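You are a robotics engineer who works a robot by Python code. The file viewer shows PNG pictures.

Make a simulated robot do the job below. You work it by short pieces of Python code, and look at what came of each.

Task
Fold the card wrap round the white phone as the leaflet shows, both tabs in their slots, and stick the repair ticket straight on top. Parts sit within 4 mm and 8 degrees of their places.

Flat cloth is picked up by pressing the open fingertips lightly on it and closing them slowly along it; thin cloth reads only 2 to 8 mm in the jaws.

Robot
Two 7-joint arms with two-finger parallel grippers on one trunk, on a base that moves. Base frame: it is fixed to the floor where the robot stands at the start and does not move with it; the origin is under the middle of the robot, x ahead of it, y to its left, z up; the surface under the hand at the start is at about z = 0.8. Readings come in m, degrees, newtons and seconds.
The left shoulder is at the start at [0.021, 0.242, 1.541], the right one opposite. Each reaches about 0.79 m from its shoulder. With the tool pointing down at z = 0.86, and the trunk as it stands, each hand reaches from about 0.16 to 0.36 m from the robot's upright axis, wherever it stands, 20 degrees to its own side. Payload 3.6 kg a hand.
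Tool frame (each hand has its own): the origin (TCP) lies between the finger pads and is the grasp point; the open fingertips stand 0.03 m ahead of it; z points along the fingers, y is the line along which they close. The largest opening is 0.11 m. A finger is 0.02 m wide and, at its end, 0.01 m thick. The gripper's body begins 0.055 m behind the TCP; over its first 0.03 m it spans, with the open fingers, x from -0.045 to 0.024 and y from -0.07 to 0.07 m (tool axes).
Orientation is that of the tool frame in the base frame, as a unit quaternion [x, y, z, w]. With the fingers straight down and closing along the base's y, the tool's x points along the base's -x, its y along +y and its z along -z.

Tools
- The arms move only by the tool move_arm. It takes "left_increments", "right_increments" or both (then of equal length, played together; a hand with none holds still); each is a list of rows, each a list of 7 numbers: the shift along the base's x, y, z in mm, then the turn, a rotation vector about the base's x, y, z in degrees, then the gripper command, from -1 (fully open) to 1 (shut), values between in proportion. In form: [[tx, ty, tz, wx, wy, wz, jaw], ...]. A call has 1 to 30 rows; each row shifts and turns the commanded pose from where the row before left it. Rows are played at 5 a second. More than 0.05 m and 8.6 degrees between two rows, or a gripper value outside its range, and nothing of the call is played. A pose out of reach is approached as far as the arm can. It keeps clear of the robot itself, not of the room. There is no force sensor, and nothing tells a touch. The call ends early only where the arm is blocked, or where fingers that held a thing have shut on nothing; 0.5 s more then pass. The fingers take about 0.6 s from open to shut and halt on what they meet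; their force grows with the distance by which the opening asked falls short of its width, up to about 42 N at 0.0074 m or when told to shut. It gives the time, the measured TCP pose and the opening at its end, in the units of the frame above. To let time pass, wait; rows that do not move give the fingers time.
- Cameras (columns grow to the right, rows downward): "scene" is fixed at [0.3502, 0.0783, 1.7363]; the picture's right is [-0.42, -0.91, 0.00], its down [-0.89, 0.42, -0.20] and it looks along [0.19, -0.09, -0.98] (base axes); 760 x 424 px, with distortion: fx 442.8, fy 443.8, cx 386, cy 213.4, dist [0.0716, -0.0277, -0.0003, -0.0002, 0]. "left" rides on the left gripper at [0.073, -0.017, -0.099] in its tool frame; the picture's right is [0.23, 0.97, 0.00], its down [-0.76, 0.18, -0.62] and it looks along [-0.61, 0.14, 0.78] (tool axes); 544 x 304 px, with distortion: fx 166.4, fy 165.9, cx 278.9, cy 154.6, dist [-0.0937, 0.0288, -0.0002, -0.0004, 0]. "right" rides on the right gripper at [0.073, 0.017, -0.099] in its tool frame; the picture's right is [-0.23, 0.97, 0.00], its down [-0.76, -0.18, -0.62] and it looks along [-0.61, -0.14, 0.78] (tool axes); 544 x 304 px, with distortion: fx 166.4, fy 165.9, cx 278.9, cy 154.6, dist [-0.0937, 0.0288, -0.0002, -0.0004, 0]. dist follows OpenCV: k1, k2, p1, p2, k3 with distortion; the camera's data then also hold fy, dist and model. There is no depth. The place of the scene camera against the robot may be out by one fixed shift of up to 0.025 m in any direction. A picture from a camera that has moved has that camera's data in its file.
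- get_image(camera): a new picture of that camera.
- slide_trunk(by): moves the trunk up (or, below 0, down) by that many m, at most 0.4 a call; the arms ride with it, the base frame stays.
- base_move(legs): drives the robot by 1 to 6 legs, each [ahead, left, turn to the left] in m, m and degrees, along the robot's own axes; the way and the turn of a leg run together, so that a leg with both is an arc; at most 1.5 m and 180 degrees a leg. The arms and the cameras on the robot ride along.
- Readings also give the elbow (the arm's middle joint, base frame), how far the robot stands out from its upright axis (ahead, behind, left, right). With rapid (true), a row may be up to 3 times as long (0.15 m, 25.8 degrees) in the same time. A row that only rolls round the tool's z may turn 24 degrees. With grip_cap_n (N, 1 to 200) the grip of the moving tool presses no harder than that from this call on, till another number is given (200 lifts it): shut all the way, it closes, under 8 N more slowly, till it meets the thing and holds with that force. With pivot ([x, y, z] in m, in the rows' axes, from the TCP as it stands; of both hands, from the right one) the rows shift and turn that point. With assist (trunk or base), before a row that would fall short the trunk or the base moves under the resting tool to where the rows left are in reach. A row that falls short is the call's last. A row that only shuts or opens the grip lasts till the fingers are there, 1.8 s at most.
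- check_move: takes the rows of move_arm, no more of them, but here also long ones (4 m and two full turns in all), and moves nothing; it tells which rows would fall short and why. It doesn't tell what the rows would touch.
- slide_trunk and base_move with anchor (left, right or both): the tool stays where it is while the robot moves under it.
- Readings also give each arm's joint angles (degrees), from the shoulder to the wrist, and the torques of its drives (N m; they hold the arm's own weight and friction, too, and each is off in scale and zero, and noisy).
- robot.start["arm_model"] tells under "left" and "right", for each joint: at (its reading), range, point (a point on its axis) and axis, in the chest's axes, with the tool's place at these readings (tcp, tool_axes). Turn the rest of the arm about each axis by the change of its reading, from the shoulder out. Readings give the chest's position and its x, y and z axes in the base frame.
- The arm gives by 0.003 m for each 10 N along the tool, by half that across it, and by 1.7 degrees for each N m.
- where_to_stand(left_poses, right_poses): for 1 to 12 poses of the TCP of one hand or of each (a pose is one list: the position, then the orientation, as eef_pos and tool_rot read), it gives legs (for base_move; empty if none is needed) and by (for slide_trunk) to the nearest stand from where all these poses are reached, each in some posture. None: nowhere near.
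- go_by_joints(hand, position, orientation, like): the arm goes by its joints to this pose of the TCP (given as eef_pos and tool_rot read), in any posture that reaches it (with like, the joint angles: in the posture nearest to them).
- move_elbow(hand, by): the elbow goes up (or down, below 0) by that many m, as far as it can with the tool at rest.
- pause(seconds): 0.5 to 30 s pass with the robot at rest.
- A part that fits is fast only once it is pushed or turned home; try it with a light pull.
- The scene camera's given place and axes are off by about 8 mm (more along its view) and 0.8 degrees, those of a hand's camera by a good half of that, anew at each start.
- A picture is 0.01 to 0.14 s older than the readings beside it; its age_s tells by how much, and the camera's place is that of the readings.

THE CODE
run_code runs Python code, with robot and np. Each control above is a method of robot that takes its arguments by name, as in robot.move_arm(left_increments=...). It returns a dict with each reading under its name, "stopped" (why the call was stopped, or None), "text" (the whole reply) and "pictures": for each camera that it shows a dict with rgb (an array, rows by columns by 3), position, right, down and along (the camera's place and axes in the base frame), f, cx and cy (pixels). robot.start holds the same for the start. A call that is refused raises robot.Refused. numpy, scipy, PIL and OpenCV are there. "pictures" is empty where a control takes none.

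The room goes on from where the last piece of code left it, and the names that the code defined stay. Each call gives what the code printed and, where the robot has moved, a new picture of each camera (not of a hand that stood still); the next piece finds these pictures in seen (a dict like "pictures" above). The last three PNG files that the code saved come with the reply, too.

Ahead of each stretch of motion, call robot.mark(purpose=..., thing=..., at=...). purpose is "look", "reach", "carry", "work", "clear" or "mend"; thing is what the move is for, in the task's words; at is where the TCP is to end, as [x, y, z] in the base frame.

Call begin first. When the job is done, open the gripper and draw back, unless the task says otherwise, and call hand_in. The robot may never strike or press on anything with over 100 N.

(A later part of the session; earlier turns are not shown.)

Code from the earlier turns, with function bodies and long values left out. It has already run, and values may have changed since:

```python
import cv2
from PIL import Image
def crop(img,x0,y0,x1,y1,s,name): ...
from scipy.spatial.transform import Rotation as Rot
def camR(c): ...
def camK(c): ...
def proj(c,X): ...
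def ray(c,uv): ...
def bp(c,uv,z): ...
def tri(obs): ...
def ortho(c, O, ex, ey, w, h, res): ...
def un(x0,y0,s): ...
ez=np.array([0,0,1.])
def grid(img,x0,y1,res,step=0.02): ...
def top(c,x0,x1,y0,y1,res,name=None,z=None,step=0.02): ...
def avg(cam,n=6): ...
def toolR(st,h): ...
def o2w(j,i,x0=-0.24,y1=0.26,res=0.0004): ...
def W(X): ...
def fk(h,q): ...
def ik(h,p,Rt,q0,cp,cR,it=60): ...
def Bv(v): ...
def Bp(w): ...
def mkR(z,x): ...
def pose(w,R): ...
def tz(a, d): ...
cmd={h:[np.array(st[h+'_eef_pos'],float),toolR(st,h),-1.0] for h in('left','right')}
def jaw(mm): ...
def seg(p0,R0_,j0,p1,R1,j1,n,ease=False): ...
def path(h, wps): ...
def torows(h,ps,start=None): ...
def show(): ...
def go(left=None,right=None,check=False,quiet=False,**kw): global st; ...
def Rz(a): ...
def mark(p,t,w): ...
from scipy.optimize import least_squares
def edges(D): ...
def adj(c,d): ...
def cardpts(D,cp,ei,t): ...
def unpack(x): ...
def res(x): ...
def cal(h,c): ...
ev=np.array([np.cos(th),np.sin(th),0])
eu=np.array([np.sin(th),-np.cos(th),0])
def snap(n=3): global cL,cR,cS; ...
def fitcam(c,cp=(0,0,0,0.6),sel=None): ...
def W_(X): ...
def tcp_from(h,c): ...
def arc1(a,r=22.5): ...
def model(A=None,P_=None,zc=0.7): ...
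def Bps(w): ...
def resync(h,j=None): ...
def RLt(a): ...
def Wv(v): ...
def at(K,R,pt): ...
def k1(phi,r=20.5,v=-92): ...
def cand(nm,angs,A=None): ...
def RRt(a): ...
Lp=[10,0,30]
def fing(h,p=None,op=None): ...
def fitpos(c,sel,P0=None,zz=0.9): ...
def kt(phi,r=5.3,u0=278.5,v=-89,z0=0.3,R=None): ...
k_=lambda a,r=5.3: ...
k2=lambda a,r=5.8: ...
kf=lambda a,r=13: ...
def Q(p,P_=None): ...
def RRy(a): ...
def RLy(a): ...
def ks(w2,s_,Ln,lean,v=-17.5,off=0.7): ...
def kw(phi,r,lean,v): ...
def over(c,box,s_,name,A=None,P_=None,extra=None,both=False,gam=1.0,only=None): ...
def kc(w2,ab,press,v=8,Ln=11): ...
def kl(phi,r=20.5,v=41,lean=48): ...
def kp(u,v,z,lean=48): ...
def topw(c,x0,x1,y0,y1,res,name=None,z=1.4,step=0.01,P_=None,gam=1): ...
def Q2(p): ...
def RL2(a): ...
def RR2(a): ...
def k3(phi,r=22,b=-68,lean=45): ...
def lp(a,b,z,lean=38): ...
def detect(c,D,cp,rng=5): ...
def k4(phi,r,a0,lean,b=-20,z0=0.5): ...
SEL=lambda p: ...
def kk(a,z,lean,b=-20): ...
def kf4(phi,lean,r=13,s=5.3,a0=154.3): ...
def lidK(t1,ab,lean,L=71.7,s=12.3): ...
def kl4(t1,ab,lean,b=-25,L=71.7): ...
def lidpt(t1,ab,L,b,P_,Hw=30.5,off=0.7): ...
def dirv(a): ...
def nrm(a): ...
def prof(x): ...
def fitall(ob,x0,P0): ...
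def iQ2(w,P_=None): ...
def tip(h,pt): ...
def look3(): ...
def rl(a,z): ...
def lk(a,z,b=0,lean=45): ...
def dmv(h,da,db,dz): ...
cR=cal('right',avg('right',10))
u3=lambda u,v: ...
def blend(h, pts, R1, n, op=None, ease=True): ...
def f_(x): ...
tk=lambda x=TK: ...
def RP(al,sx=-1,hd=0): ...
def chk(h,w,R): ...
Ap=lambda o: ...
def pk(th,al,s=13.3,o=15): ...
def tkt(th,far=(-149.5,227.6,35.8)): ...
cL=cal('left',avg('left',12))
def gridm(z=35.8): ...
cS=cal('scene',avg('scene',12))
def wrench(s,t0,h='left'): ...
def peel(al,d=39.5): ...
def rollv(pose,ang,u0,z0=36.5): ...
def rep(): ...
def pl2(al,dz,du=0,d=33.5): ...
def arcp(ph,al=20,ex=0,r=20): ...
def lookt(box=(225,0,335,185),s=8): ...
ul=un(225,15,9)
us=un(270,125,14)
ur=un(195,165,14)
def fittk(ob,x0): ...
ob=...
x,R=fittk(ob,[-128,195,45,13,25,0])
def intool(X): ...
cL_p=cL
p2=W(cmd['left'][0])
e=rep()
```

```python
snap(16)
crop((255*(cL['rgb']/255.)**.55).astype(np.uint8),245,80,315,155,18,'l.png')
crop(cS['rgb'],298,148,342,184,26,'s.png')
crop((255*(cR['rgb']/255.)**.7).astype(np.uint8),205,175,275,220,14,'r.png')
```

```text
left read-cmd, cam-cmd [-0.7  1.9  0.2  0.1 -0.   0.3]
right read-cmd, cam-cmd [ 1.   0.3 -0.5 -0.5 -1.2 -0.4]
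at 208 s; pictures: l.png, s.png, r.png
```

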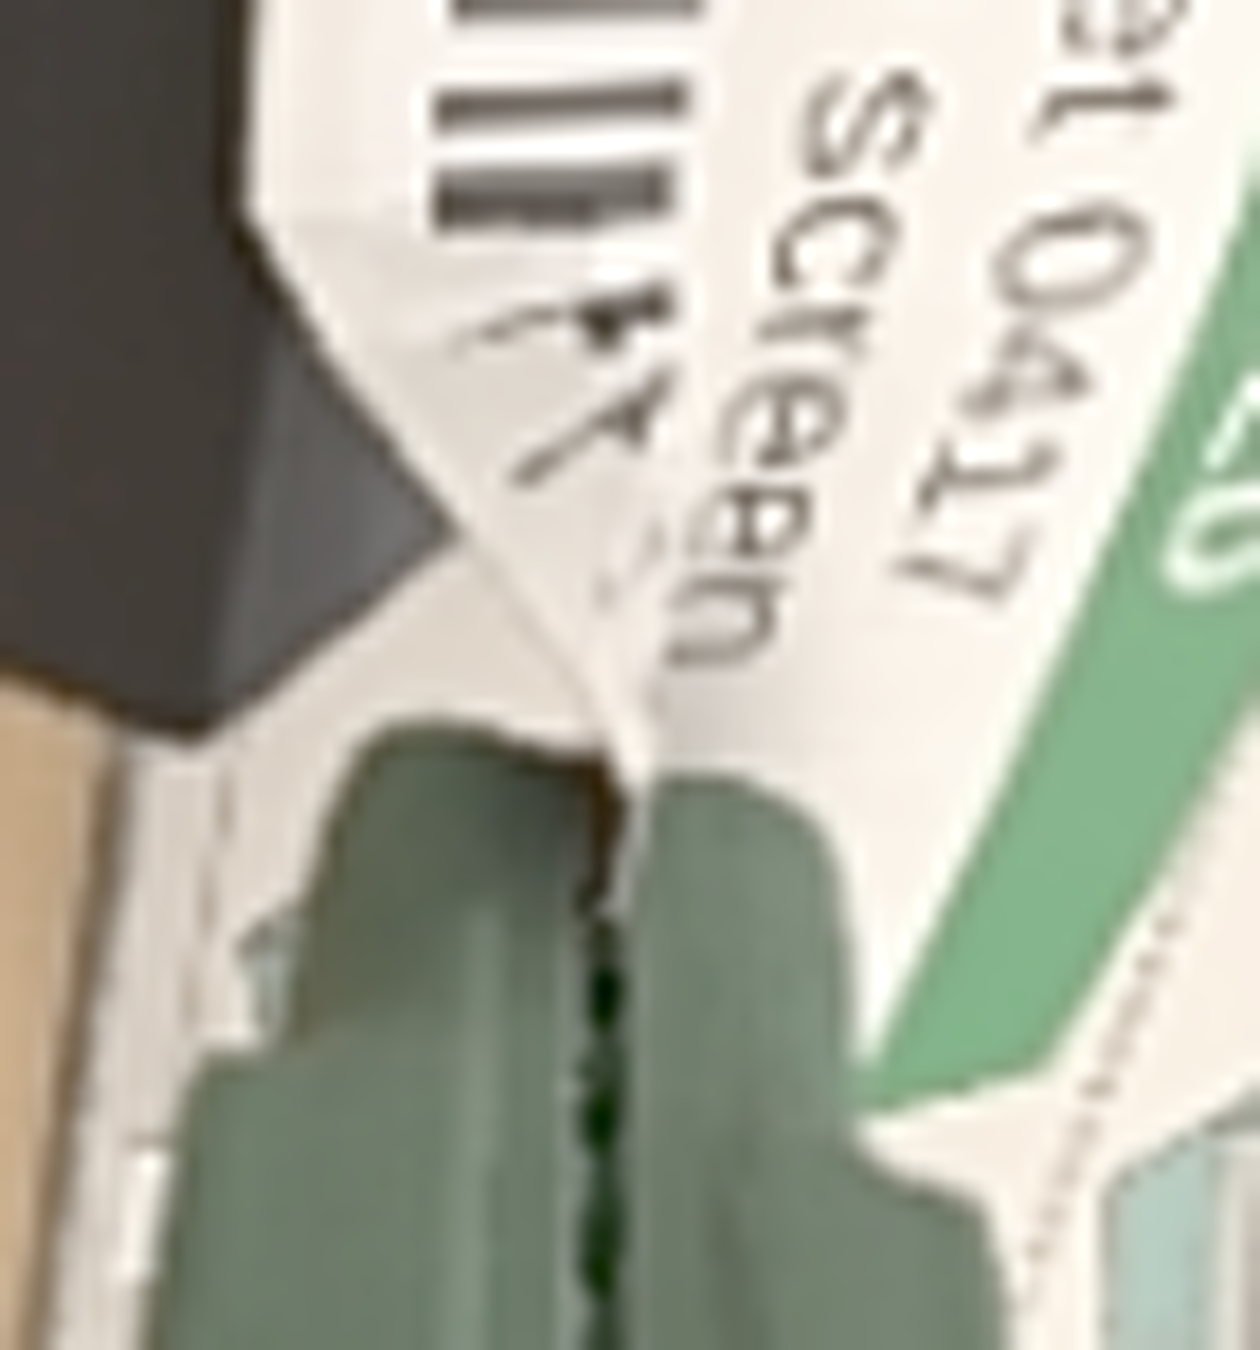

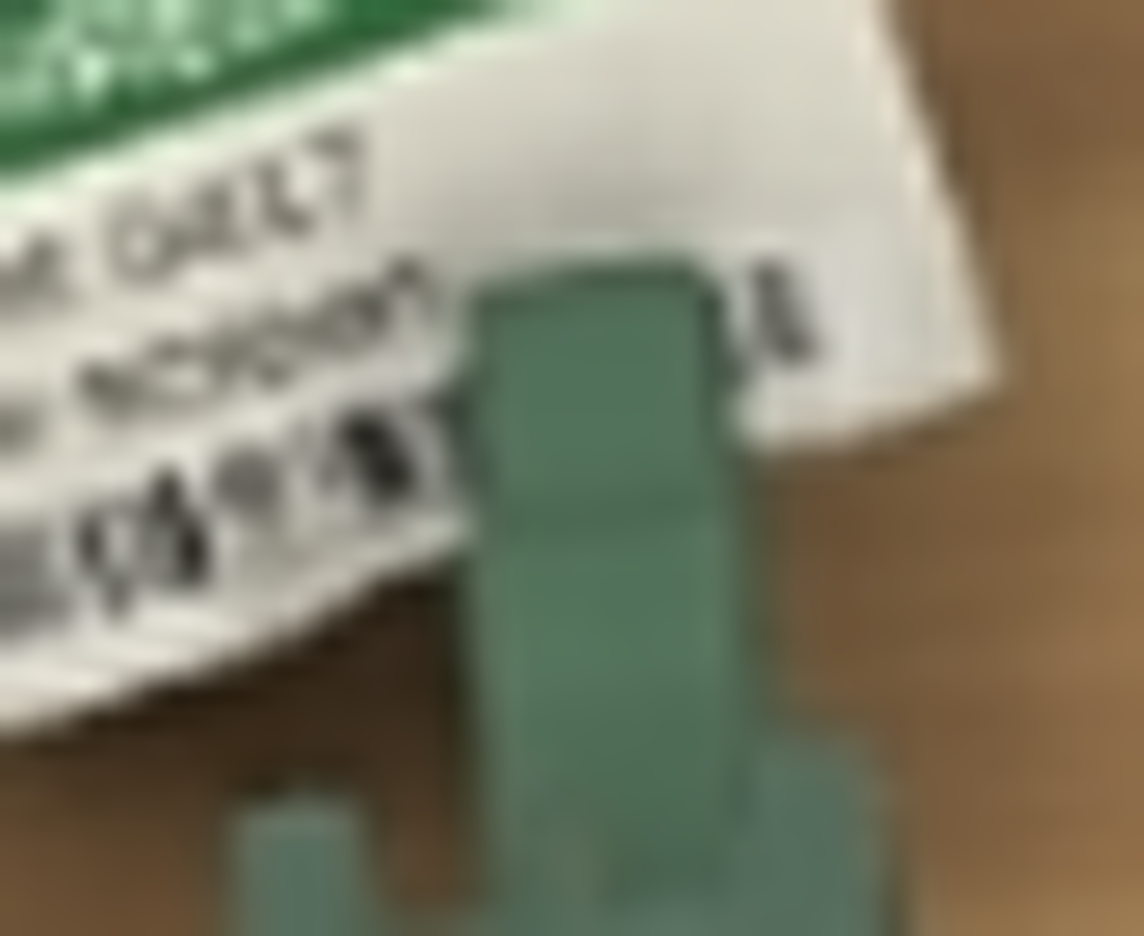

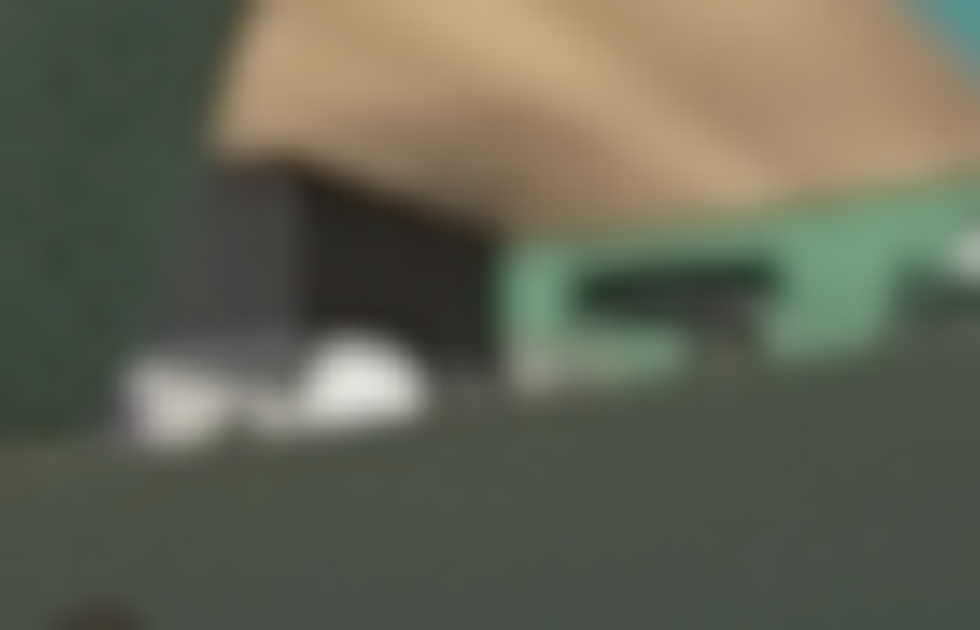

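```python
crop((255*(cL['rgb']/255.)**1.2).astype(np.uint8),225,15,355,175,9,'l.png')
crop(cS['rgb'],270,125,350,190,14,'s.png')
```

```text
at 208 s; pictures: l.png, s.png
```

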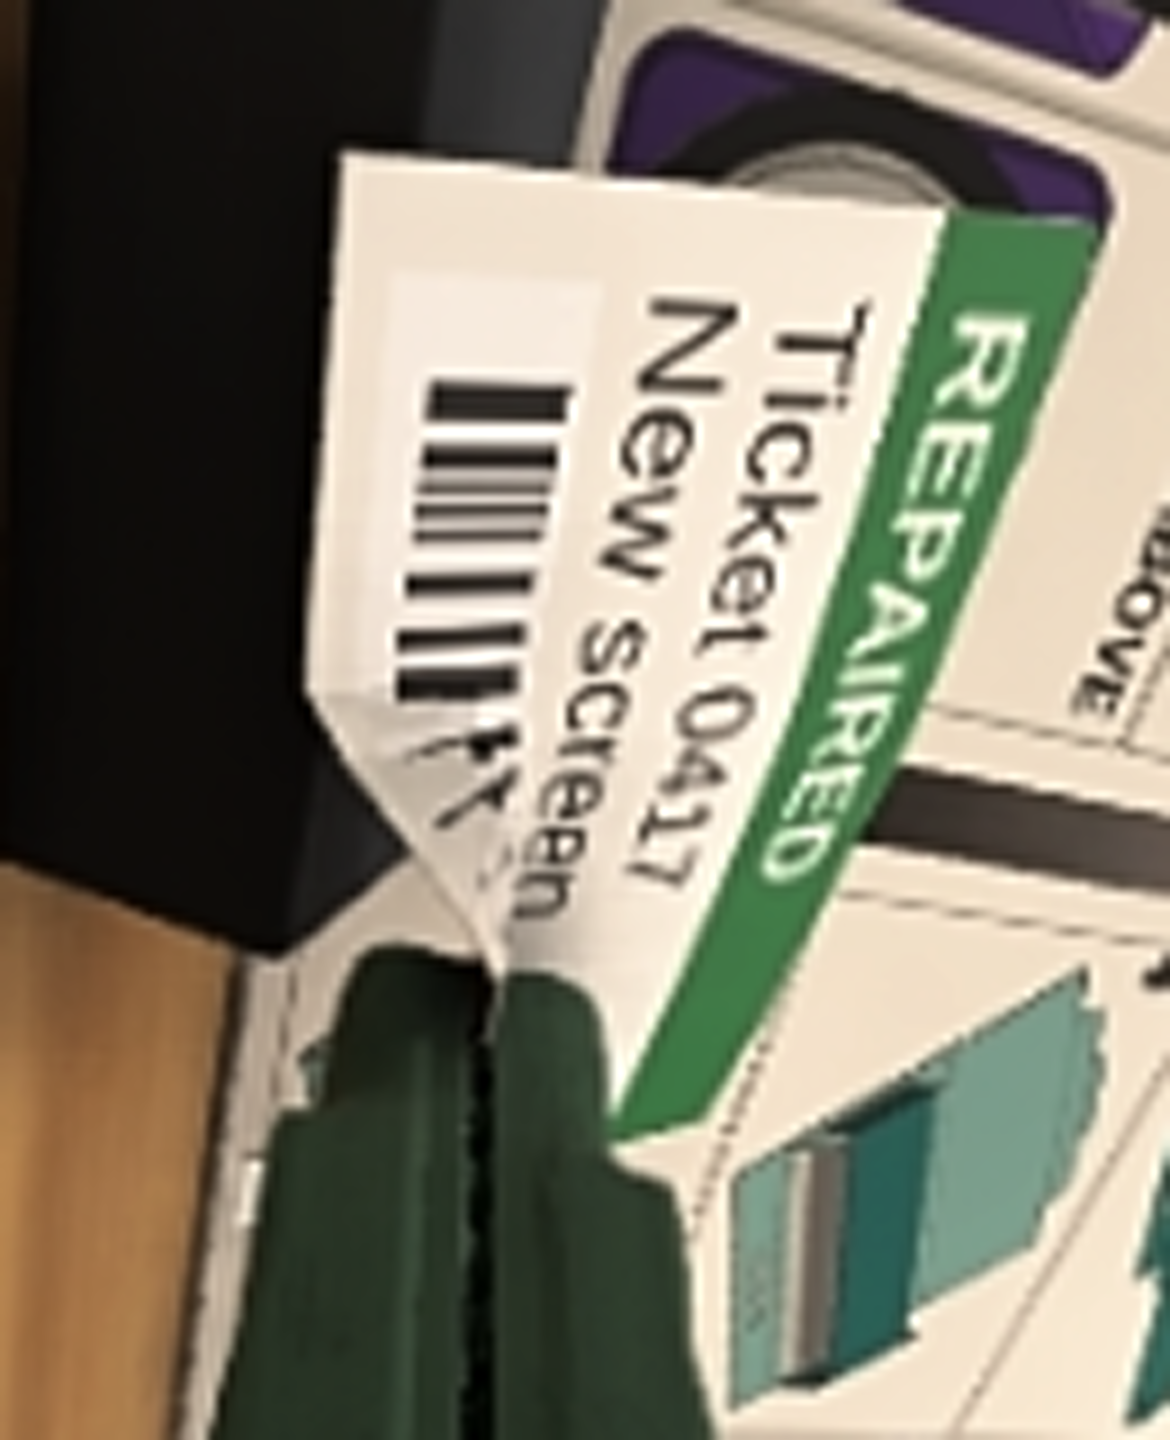

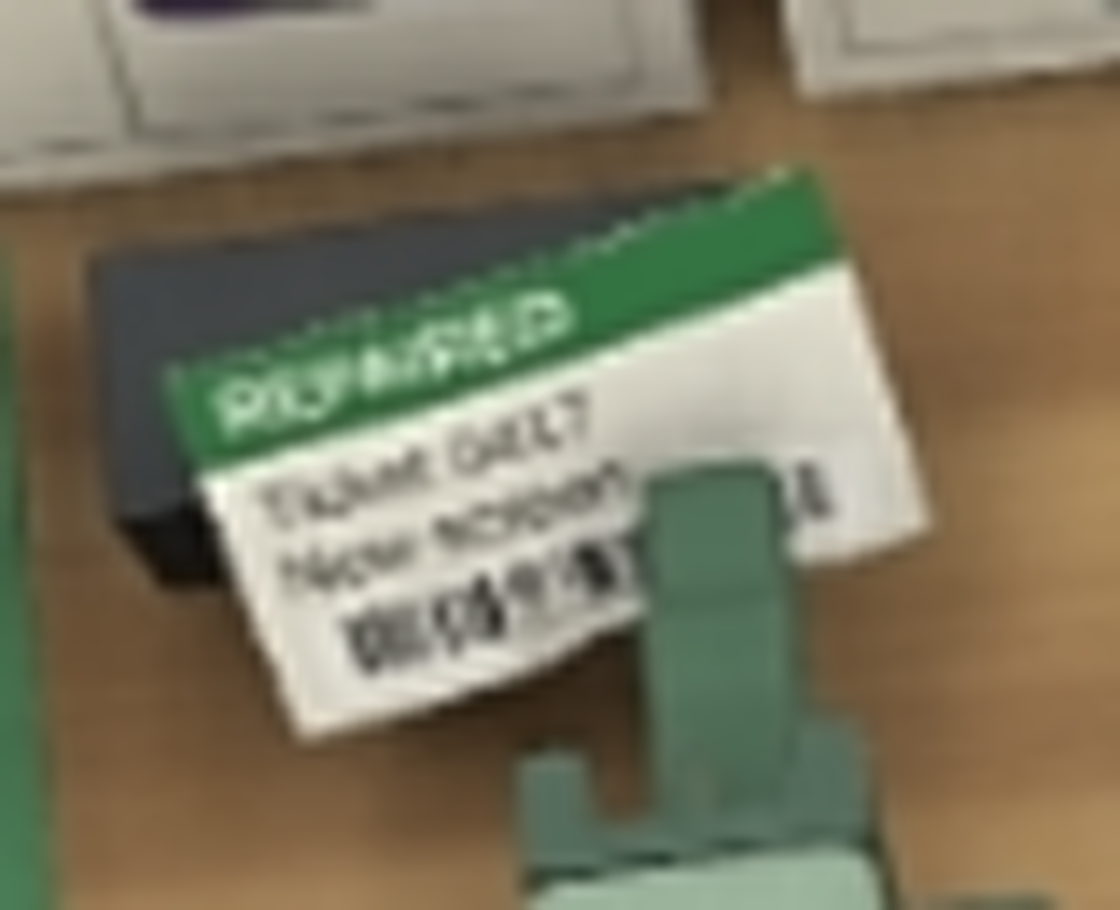

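```python
def tkpt(a,b,dr): return np.array([a,b,0.]) if a>=-10 else np.array([-10+(a+10)*np.cos(np.radians(dr)),b,(a+10)*np.sin(np.radians(dr))])
def fittk(ob,x0,wc=.3):
    def f_(x):
        R=Rot.from_euler('ZXY',x[3:6],degrees=True).as_matrix();out=[]
        for c,uv,a,b in ob:
            X=R@tkpt(a,b,x[9])+x[:3]
            if c is cL:X=X+x[6:9]
            out.append((proj(c,Bp(X))[0]-uv)*(1.5 if c is cS else 1))
        return np.r_[np.concatenate(out),x[6:9]*wc,x[9]*.03]
    r_=least_squares(f_,np.r_[x0,0,0,0,0]);x=r_.x;print('centre',np.round(x[:3],1),'yaw,pitch,roll',np.round(x[3:6],1),'cam',np.round(x[6:9],1),'droop',round(x[9],1),np.round(r_.fun,1))
    R=Rot.from_euler('ZXY',x[3:6],degrees=True).as_matrix();return x,R
ob=[(cL,ul(341,150),-50,-30),(cL,ul(1108,224),-50,30),(cL,ul(949,209),-50,15),(cL,ul(706,1118),50,30),(cL,ul(609,1146),50,15),(cS,us(303,746),-50,-30),(cS,us(160,368),-50,30),(cS,us(199,478),-50,15),(cS,us(810,160),50,30),(cS,us(847,258),50,15),(cS,us(935,525),50,-30)]
x,R=fittk(ob,[-128,180,65,13,40,0])
Bm=np.c_[eu,ev,ez]
TKc=intool(x[:3]+x[6:9]);TKR=cmd['left'][1].T@Bm@R
print(np.round(TKc,1),np.round(TKR,2))
for a in(-10,10,30):print(a,np.round(intool(R@[a,-10,0]+x[:3]+x[6:9]),1))
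def hold(c,yaw=0,pitch=0,roll=0):
    Rh=Bm@Rot.from_euler('ZXY',[yaw,pitch,roll],degrees=True).as_matrix()@TKR.T
    return at(c,Rh,TKc),Rh
w,Rh=hold([0.9,-3.4,50],-.3);print(np.round(w,1),'z',np.round(Wv(Rh[:,2]),2),'x',np.round(Wv(Rh[:,0]),2))
print('lower tip corners z',[np.round((w+Wv(Rh@np.array([sx,-10,30.])))-[0,0,50],1) for sx in(10,-10)])
lf=blend('left',[[-95,110,105],w+[-10,25,35],w],Rh,12)
go(left=lf+[(w-[0,0,19],None,None,10)],check=True)
```

```text
centre [-130.2  181.8   64.7] yaw,pitch,roll [10.9 42.8 -2. ] cam [ 1.4  0.7 -0.6] droop -15.1 [ 0.1  0.4 -0.2 -0.2  0.3 -0.4  0.3  0.3 -0.7 -0.1  0.2 -0.7  0.2  1.2 -0.1 -0.7  0.4  0.3 -0.3 -0.3 -0.3  0.   0.4  0.2 -0.2 -0.5]
[22.7  5.1 41.5] [[-0.99  0.14 -0.1 ]
 [ 0.08  0.88  0.46]
 [ 0.15  0.45 -0.88]]
-10 [31.2 -4.5 35.6]
10 [11.5 -2.9 38.6]
30 [-8.2 -1.3 41.5]
[ 16.6 -29.7  86.5] z [ 0.15  0.44 -0.88] x [-0.98  0.14 -0.1 ]
lower tip corners z [array([ 10.4, -23.7,   4.5]), array([ 30.1, -26.6,   6.4])]
14 every row is in reach
at 208 s; pictures: scene
```

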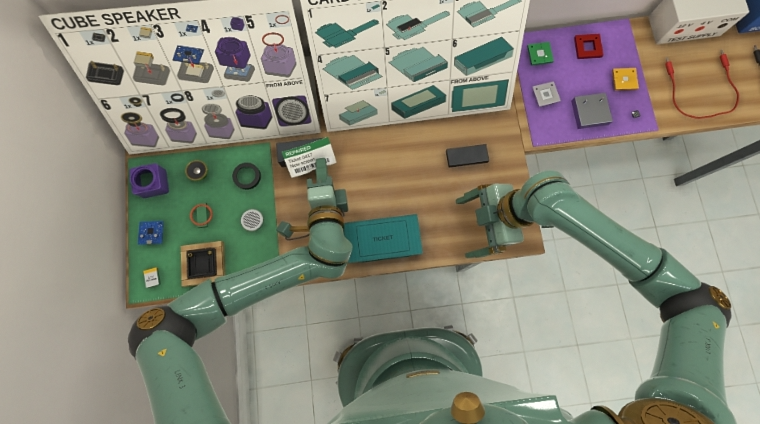

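```python
RH=Rz(18)@RRt(38)
def rp(u,v,z,R=None): R=RH if R is None else R;return at([u-1,v,z],R,Lp),R
rt=blend('right',[[150,15,72],rp(85,35,45)[0]],RH,12,0)
go(left=lf,right=rt,check=True)
mark('carry','repair ticket',w-[0,0,19])
go(left=lf,right=rt,grip_cap_n=40)
snap(10)
def outl(c=(0.9,-3.4),yaw=-.3,z=30.7): return {'o':np.array([Rz(yaw)@[a,b,0]+[c[0],c[1],z] for a,b in[(-52.3,-32.3),(52.3,-32.3),(52.3,32.3),(-52.3,32.3)]])}
over(cL,(190,0,390,200),7,'l.png',only=[],extra={},gam=.85)
over(cR,(200,95,350,205),9,'r.png',only=[],extra={},gam=.85)
crop(cS['rgb'],335,200,435,275,12,'s.png')
```

```text
12 every row is in reach
["left joints allow a turn about the tool's z of: [250.0, -180.0]", "right joints allow a turn about the tool's z of: [250.0, -150.0]"]
left at [ 17.3 -29.7  86.7] cmd [ 16.6 -29.7  86.5] rot err [ 0.1 -0.   0.2] grip 0.0002 q [55.0, 22.0, -77.8, 124.3, 66.8, -119.9, 31.2] tq [10.84, -0.74, 5.02, 3.94, -0.52, 0.07, 0.02] elbow [-295. -122.  194.]
right at [94.1 37.8 75.3] cmd [94.1 38.3 74.8] rot err [0.  0.1 0.2] grip 0.0001 q [50.5, 25.7, -50.9, 90.8, 111.5, -99.0, -31.3] tq [13.75, 0.31, 5.79, 5.74, 0.45, 0.55, 0.09] elbow [ 393. -144.  189.]
t 211.0 chest [0.1202, 0.1028, 1.195] out [0.552, 0.301, 0.395, 0.434]
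left read-cmd, cam-cmd [ 0.7 -0.1  0.2  0.  -0.2 -0.4]
right read-cmd, cam-cmd [ 0.  -0.5  0.5 -0.7  0.3  0.8]
at 211 s; pictures: scene, right, left, l.png, r.png, s.png
```

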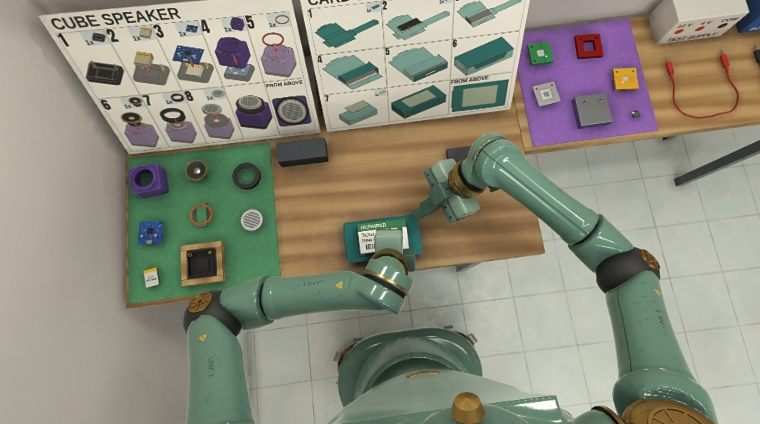

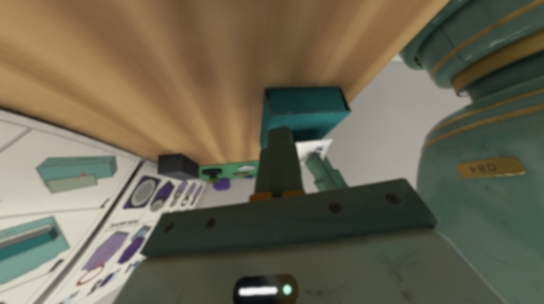

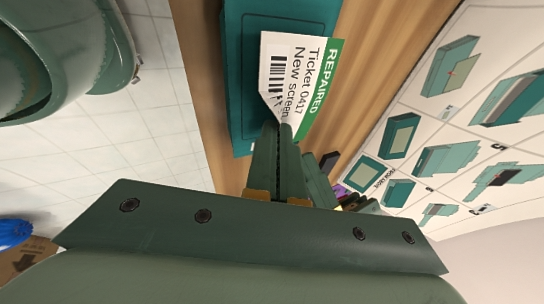

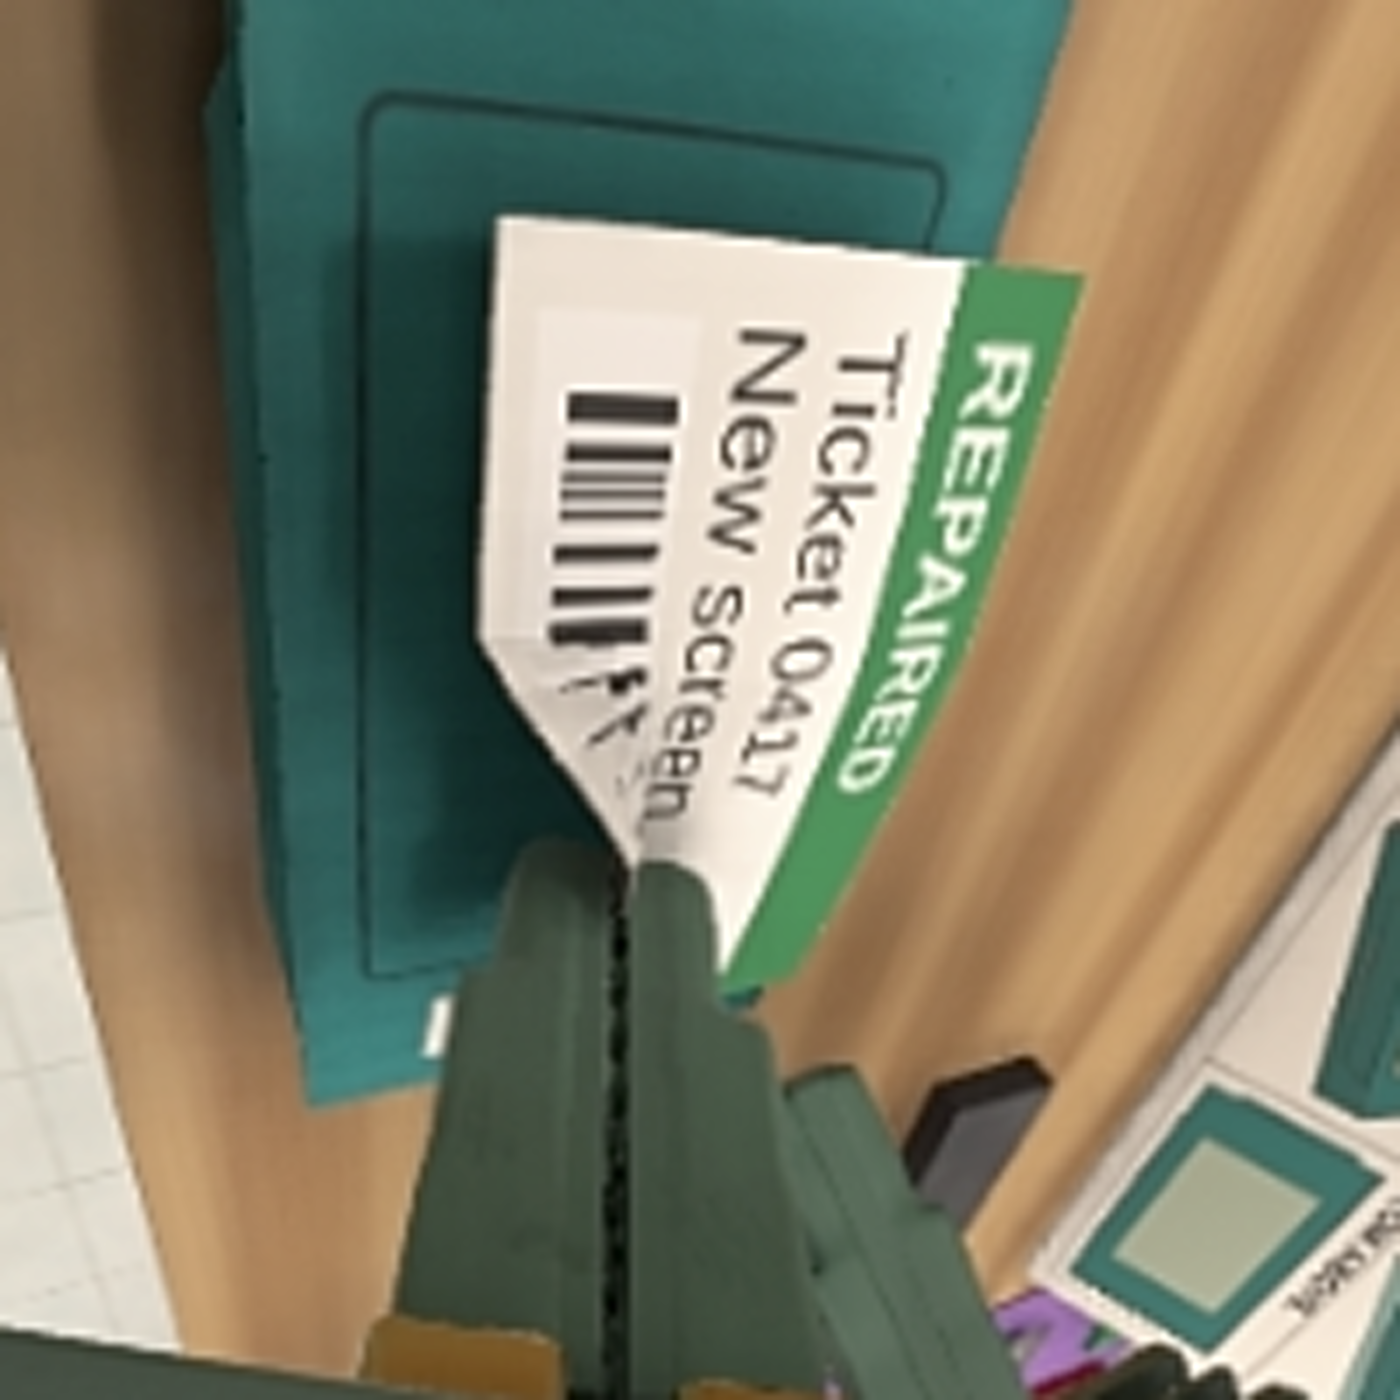

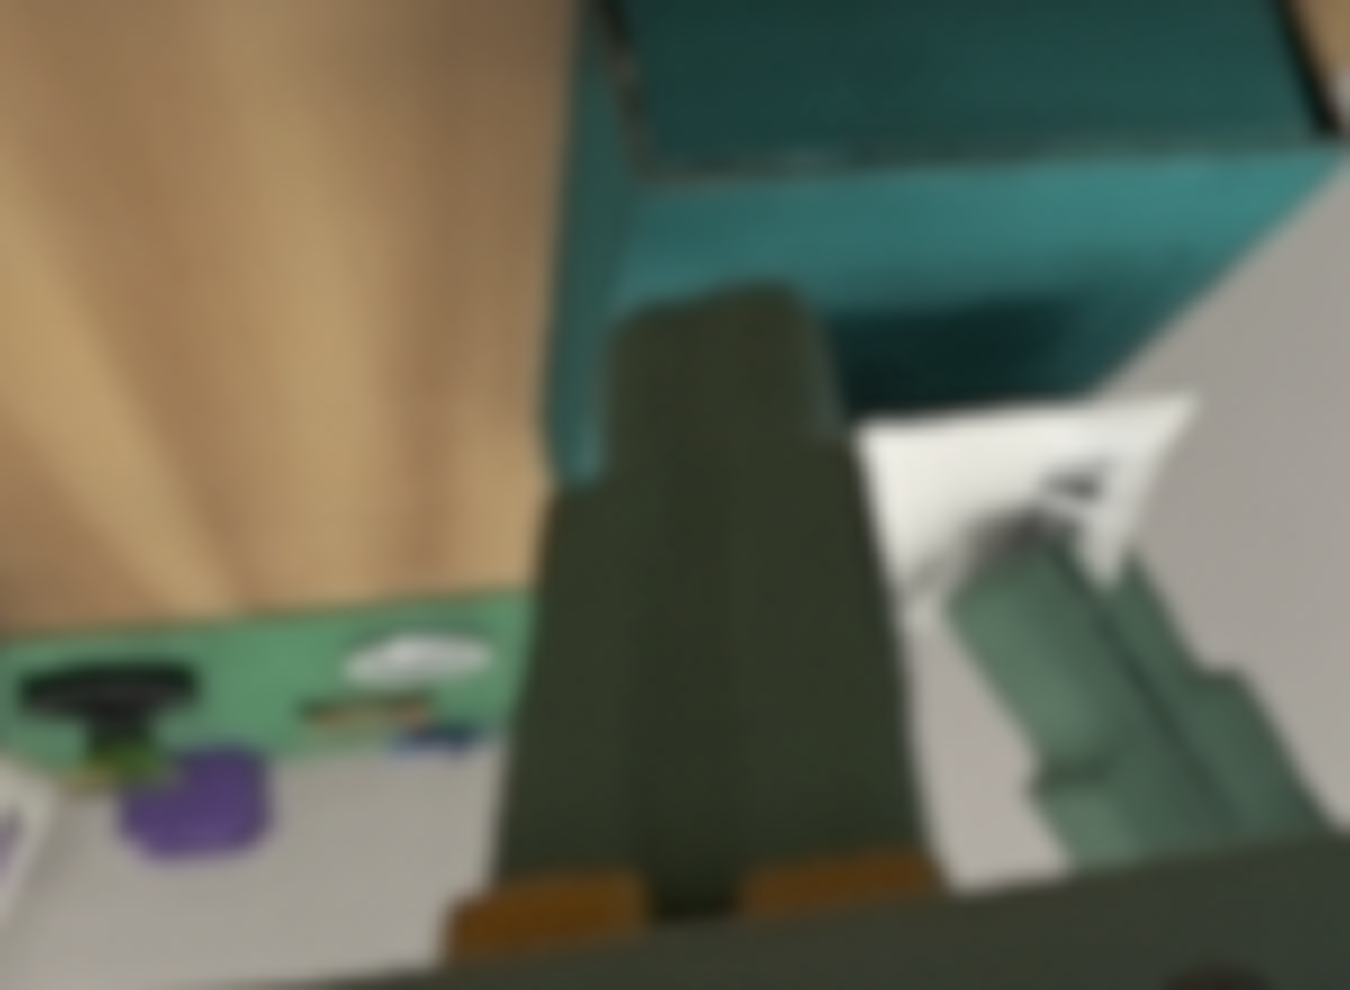

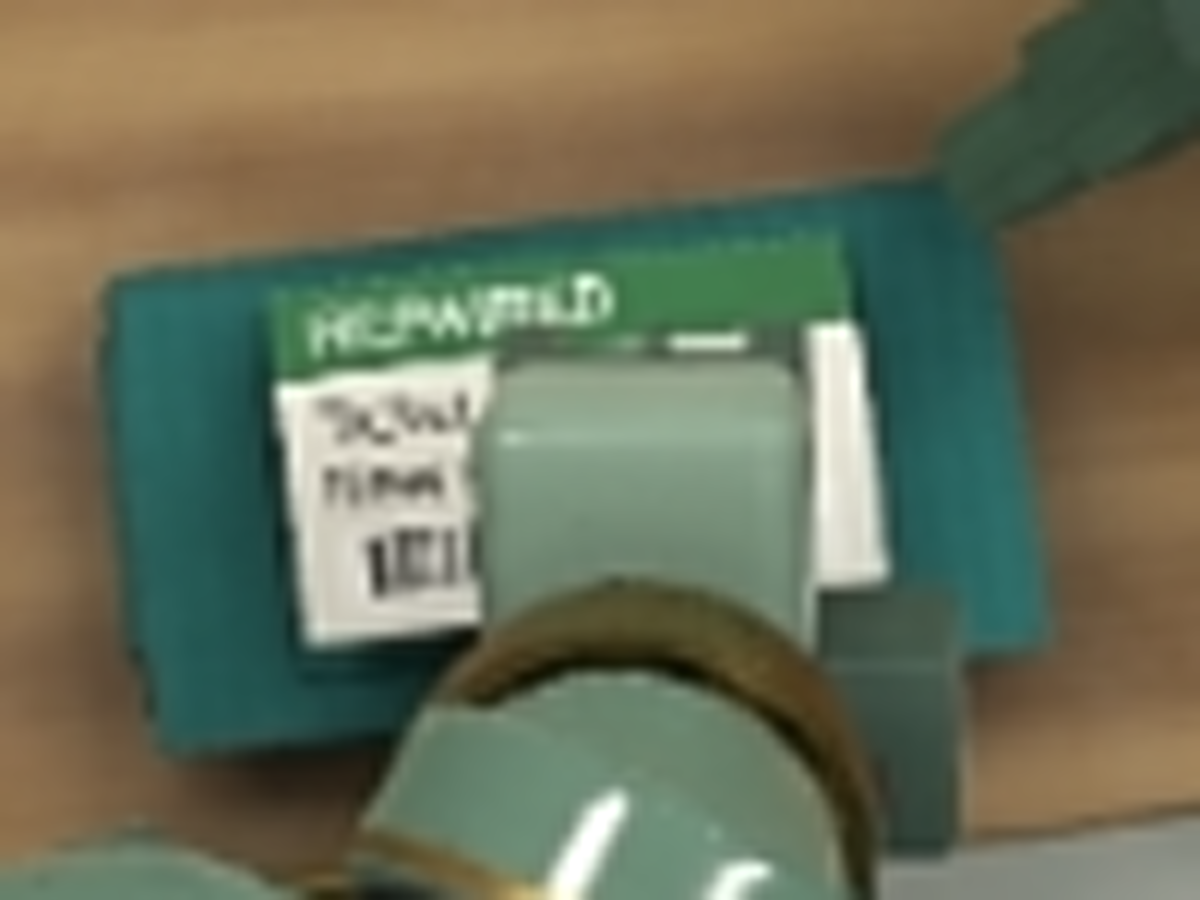

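```python
import inspect
print(cmd); print(TKc, TKR)
show()
```

```text
{'left': [array([0.4508, 0.0218, 0.8865]), array([[ 0.4298,  0.8191,  0.3799],
       [ 0.8979, -0.3434, -0.2754],
       [-0.0951,  0.4595, -0.8831]]), 1.0], 'right': [array([ 0.4927, -0.0723,  0.8748]), array([[ 0.0103, -0.9999, -0.0081],
       [-0.7879, -0.0131,  0.6156],
       [-0.6157,  0.    , -0.788 ]]), 1.0]}
[22.7186  5.1231 41.547 ] [[-0.9857  0.1391 -0.0951]
 [ 0.0805  0.8845  0.4595]
 [ 0.148   0.4452 -0.8831]]
left at [ 17.3 -29.7  86.7] cmd [ 16.6 -29.7  86.5] rot err [ 0.1 -0.   0.2] grip 0.0002 q [55.0, 22.0, -77.8, 124.3, 66.8, -119.9, 31.2] tq [10.84, -0.74, 5.02, 3.94, -0.52, 0.07, 0.02] elbow [-295. -122.  194.]
right at [94.1 37.8 75.3] cmd [94.1 38.3 74.8] rot err [0.  0.1 0.2] grip 0.0001 q [50.5, 25.7, -50.9, 90.8, 111.5, -99.0, -31.3] tq [13.75, 0.31, 5.79, 5.74, 0.45, 0.55, 0.09] elbow [ 393. -144.  189.]
t 211.0 chest [0.1202, 0.1028, 1.195] out [0.552, 0.301, 0.395, 0.434]
at 211 s; pictures: none, as the robot has not moved
```

```python
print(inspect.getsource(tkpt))
uL=un(190,0,7);uS=un(335,200,12);uR=un(200,95,9)
ob=[(cL,uL(497,215),-50,-30),(cL,uL(1087,274),-50,30),(cL,uL(967,261),-50,15),(cL,uL(797,977),50,30),(cL,uL(423,1058),50,-30),
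(cS,uS(308,648),-50,-30),(cS,uS(275,382),-50,15),(cS,uS(266,287),-50,30),(cS,uS(843,233),50,30),(cS,uS(858,322),50,15),(cS,uS(893,580),50,-30),(cR,uR(1200,393),50,-30)]
x,R=fittk(ob,[1,-3,50,0,0,0])
for p in [(367,92),(950,163),(367,980),(310,1108)]:
    print(np.round(W(bp(cL,uL(*p),.8307)),1) if True else '')
```

```text
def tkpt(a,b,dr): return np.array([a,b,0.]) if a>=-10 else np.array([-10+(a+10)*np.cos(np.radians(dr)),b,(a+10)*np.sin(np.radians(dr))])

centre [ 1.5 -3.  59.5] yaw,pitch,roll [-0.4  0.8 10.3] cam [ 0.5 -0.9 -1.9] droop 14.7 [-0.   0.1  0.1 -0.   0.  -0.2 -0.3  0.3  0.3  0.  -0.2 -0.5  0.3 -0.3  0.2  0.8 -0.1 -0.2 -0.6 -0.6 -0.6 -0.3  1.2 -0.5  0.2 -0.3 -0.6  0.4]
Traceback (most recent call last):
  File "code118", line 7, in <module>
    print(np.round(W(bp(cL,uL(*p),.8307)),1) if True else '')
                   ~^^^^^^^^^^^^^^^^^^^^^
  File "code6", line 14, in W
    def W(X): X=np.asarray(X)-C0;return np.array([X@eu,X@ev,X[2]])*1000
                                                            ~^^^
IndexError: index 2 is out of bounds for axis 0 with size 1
at 211 s; pictures: none, as the robot has not moved
```

```python
def tko(x,R,c=None):
    o=x[6:9] if c is cL else 0
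    return {'t':np.array([R@tkpt(a,b,x[9])+x[:3]+o for a,b in[(-50,-30),(-10,-30),(50,-30),(50,30),(-10,30),(-50,30)]])}
over(cL,(190,0,390,190),6,'l.png',only=[],extra={**tko(x,R,cL),**outl()})
over(cS,(325,190,435,280),10,'s.png',only=[],extra={**tko(x,R),**outl()})
over(cR,(170,60,380,230),6,'r.png',only=[],extra={**tko(x,R),**outl()})
```

```text
at 211 s; pictures: l.png, s.png, r.png
```

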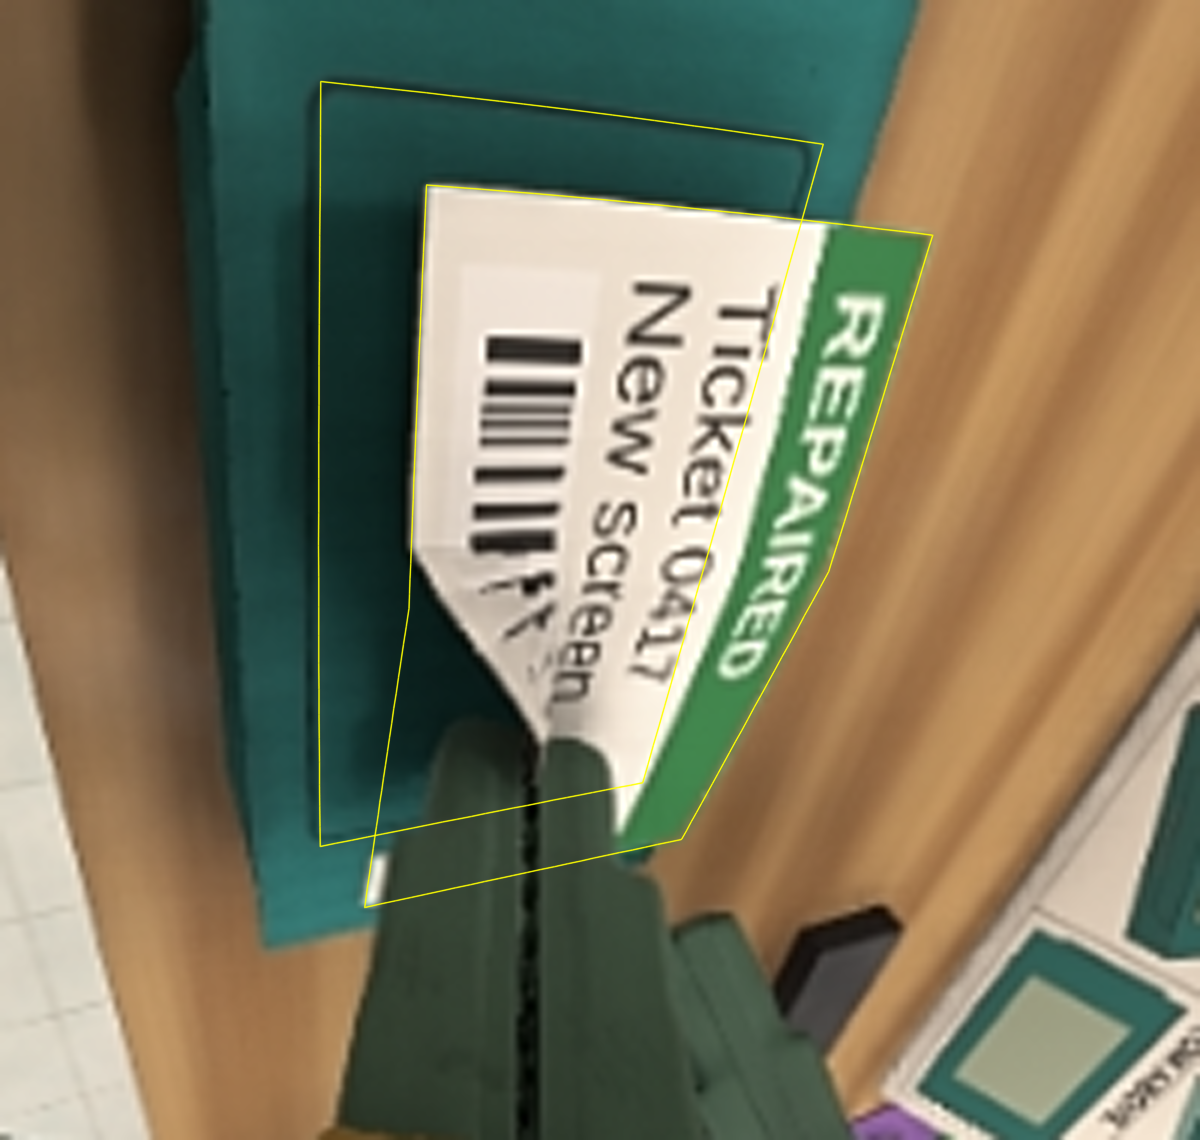

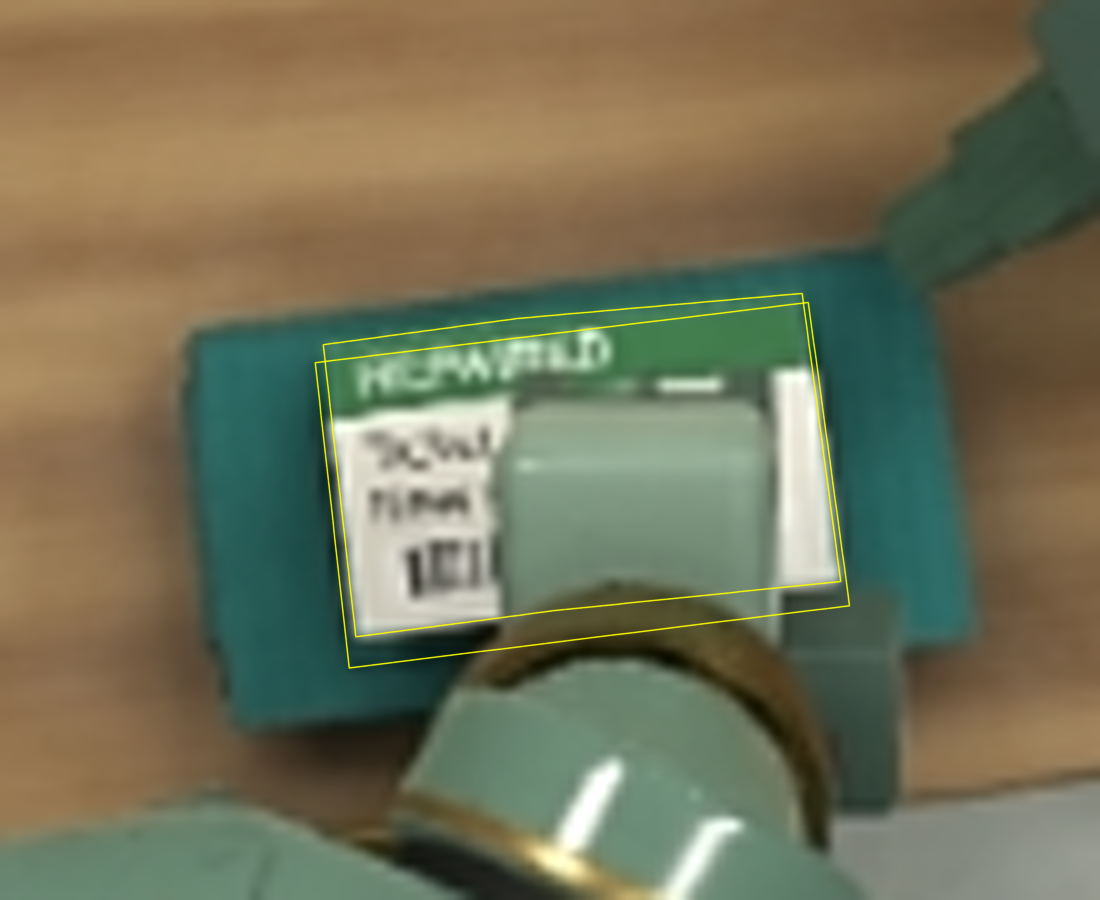

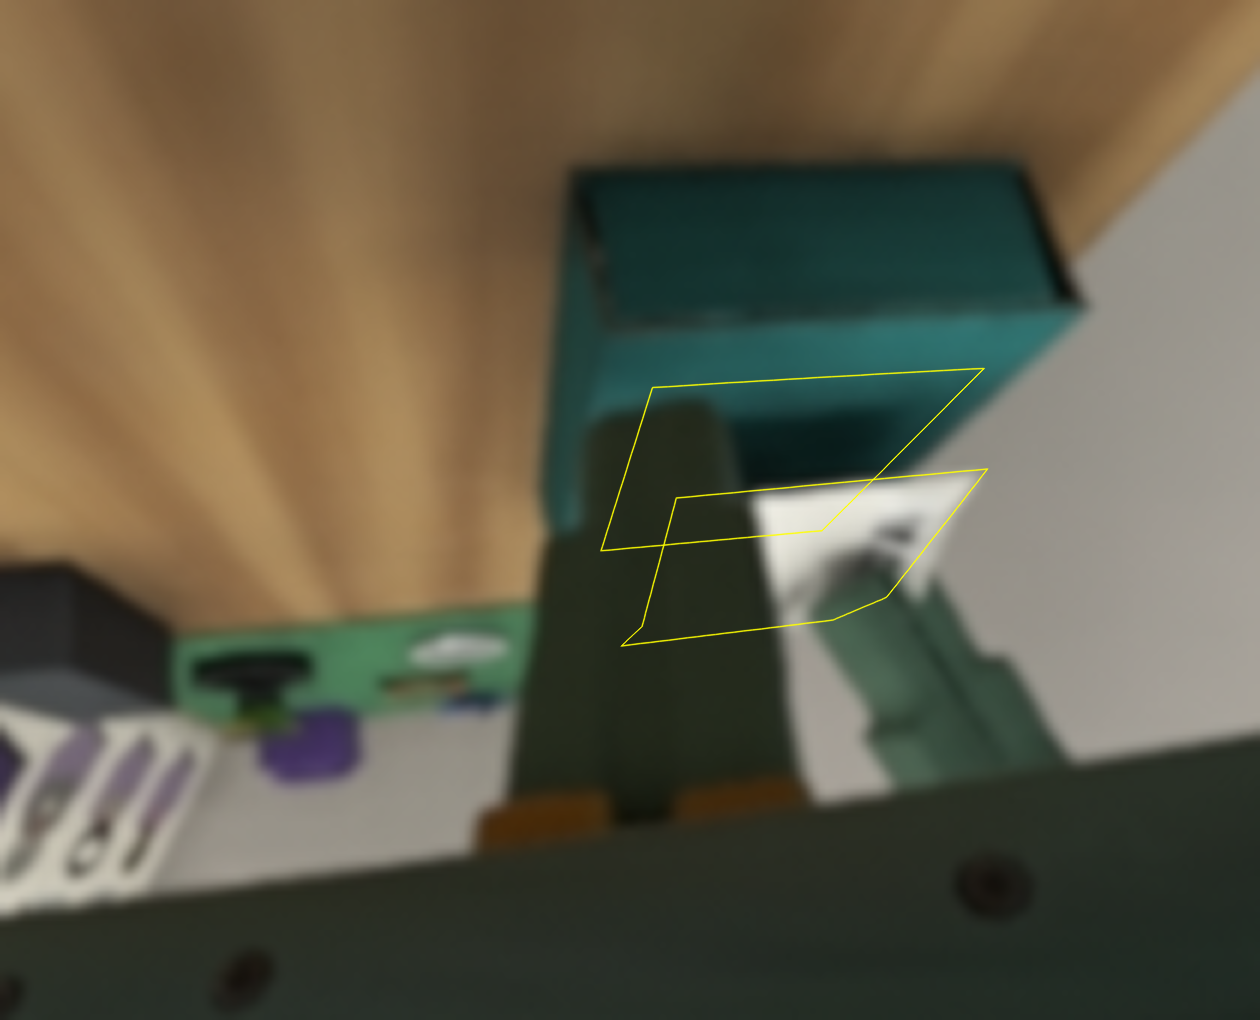

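```python
for p in [(367,92),(950,163),(367,980),(310,1108)]:
    print('outline',np.round(W(bp(cL,uL(*p),.8307)[0]),1))
# far edge & band line profile in left cam
im=cL['rgb'].astype(float)
def onplane_v(c,uv,v):
    d=Wv(ray(c,uv)[0]);o=W(c['position']);t=(v-o[1])/d[1];return o+t*d
for row in range(42,138,6):
    g=im[row,280:355]
    gr=g[:,1]-g[:,0]   # green positive
    idx=np.where((gr>25)&(g[:,1]>95))[0]
    if len(idx)<2: continue
    i0,i1=idx[0],idx[-1]
    # subpixel
    r=g[:,0]
    def cross(sig,i,dirn):
        lo=np.median(sig[i0+1:i1]) if i1-i0>2 else sig[i]; hi=sig[i+3*dirn];m=(lo+hi)/2
        for k in range(-2,4):
            a,b=sig[i+k*dirn],sig[i+(k+1)*dirn]
            if (a-m)*(b-m)<=0 and a!=b:return i+(k+(m-a)/(b-a))*dirn
        return i
    e0=280+cross(r,i0,-1);e1=280+cross(gr,i1,1)
    print(row,'band',np.round(onplane_v(cL,[e0,row],15-3.9),1),'far',np.round(onplane_v(cL,[e1,row],30-3.9),1))
print(W(cL['position']))
```

```text
outline [-51.7 -36.   30.7]
outline [-51.5  27.7  30.7]
outline [ 51.4 -36.9  30.7]
outline [ 76.1 -46.6  30.7]
42 band [-44.7  11.1  57.1] far [-45.5  26.1  56.9]
48 band [-41.1  11.1  57.1] far [-41.8  26.1  57.2]
54 band [-37.5  11.1  57.5] far [-38.   26.1  57.6]
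60 band [-33.7  11.1  57.6] far [-34.1  26.1  57.9]
66 band [-29.8  11.1  57.9] far [-30.   26.1  58.3]
72 band [-25.6  11.1  57.9] far [-25.8  26.1  58.8]
78 band [-21.4  11.1  58.3] far [-21.   26.1  58.5]
84 band [-16.8  11.1  58.4] far [-16.3  26.1  58.8]
90 band [-12.   11.1  58.3] far [-11.5  26.1  59.2]
96 band [-7.  11.1 58.5] far [-5.9 26.1 58.8]
102 band [-1.2 11.1 57.6] far [ 0.  26.1 58.2]
108 band [ 5.1 11.1 56.5] far [ 6.6 26.1 57.2]
114 band [11.4 11.1 56.1] far [13.9 26.1 55.8]
120 band [18.6 11.1 55. ] far [21.8 26.1 54.1]
126 band [26.6 11.1 53.5] far [30.  26.1 52.9]
132 band [35.3 11.1 51.9] far [39.5 26.1 50.8]
[-65.6387 -72.0112 152.5479]
at 211 s; pictures: none, as the robot has not moved
```

```python
w0=W(cmd['left'][0]);Rl=cmd['left'][1]
w1=w0+[-.5,-.4,-15]
mark('carry','repair ticket',w0+[-.5,-.4,-21.5])
p,Rr=rp(66,26,45)
go(left=[(w1,Rl,None,5)],right=[(p,Rr,None,8)])
snap()
over(cL,(190,0,390,190),6,'l.png',only=[],extra={})
over(cS,(325,190,435,280),10,'s.png',only=[],extra={})
over(cR,(170,60,380,230),6,'r.png',only=[],extra={},gam=.7)
```

```text
["left joints allow a turn about the tool's z of: [250.0, -170.0]", "right joints allow a turn about the tool's z of: [210.0, -150.0]"]
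left at [ 15.9 -29.   72. ] cmd [ 16.1 -30.1  71.5] rot err [ 0.1 -0.   0.2] grip 0.0002 q [53.6, 22.5, -78.9, 122.9, 62.9, -116.6, 29.1] tq [10.21, -0.12, 4.99, 4.34, -0.54, 0.09, 0.03] elbow [-295. -130.  189.]
right at [75.9 27.7 73.7] cmd [75.1 29.3 74.8] rot err [-0.1  0.1  0.1] grip 0.0001 q [50.3, 24.1, -52.1, 92.2, 109.3, -97.8, -29.1] tq [14.2, -0.58, 6.01, 5.4, 0.54, 0.48, 0.01] elbow [ 384. -138.  187.]
t 212.1 chest [0.1203, 0.1028, 1.195] out [0.542, 0.301, 0.396, 0.425]
left read-cmd, cam-cmd [-0.2  1.1  0.5 -0.6 -0.9 -0.3]
right read-cmd, cam-cmd [ 0.9 -1.5 -1.1  0.1 -0.4 -1.1]
at 212 s; pictures: scene, right, left, l.png, s.png, r.png
```

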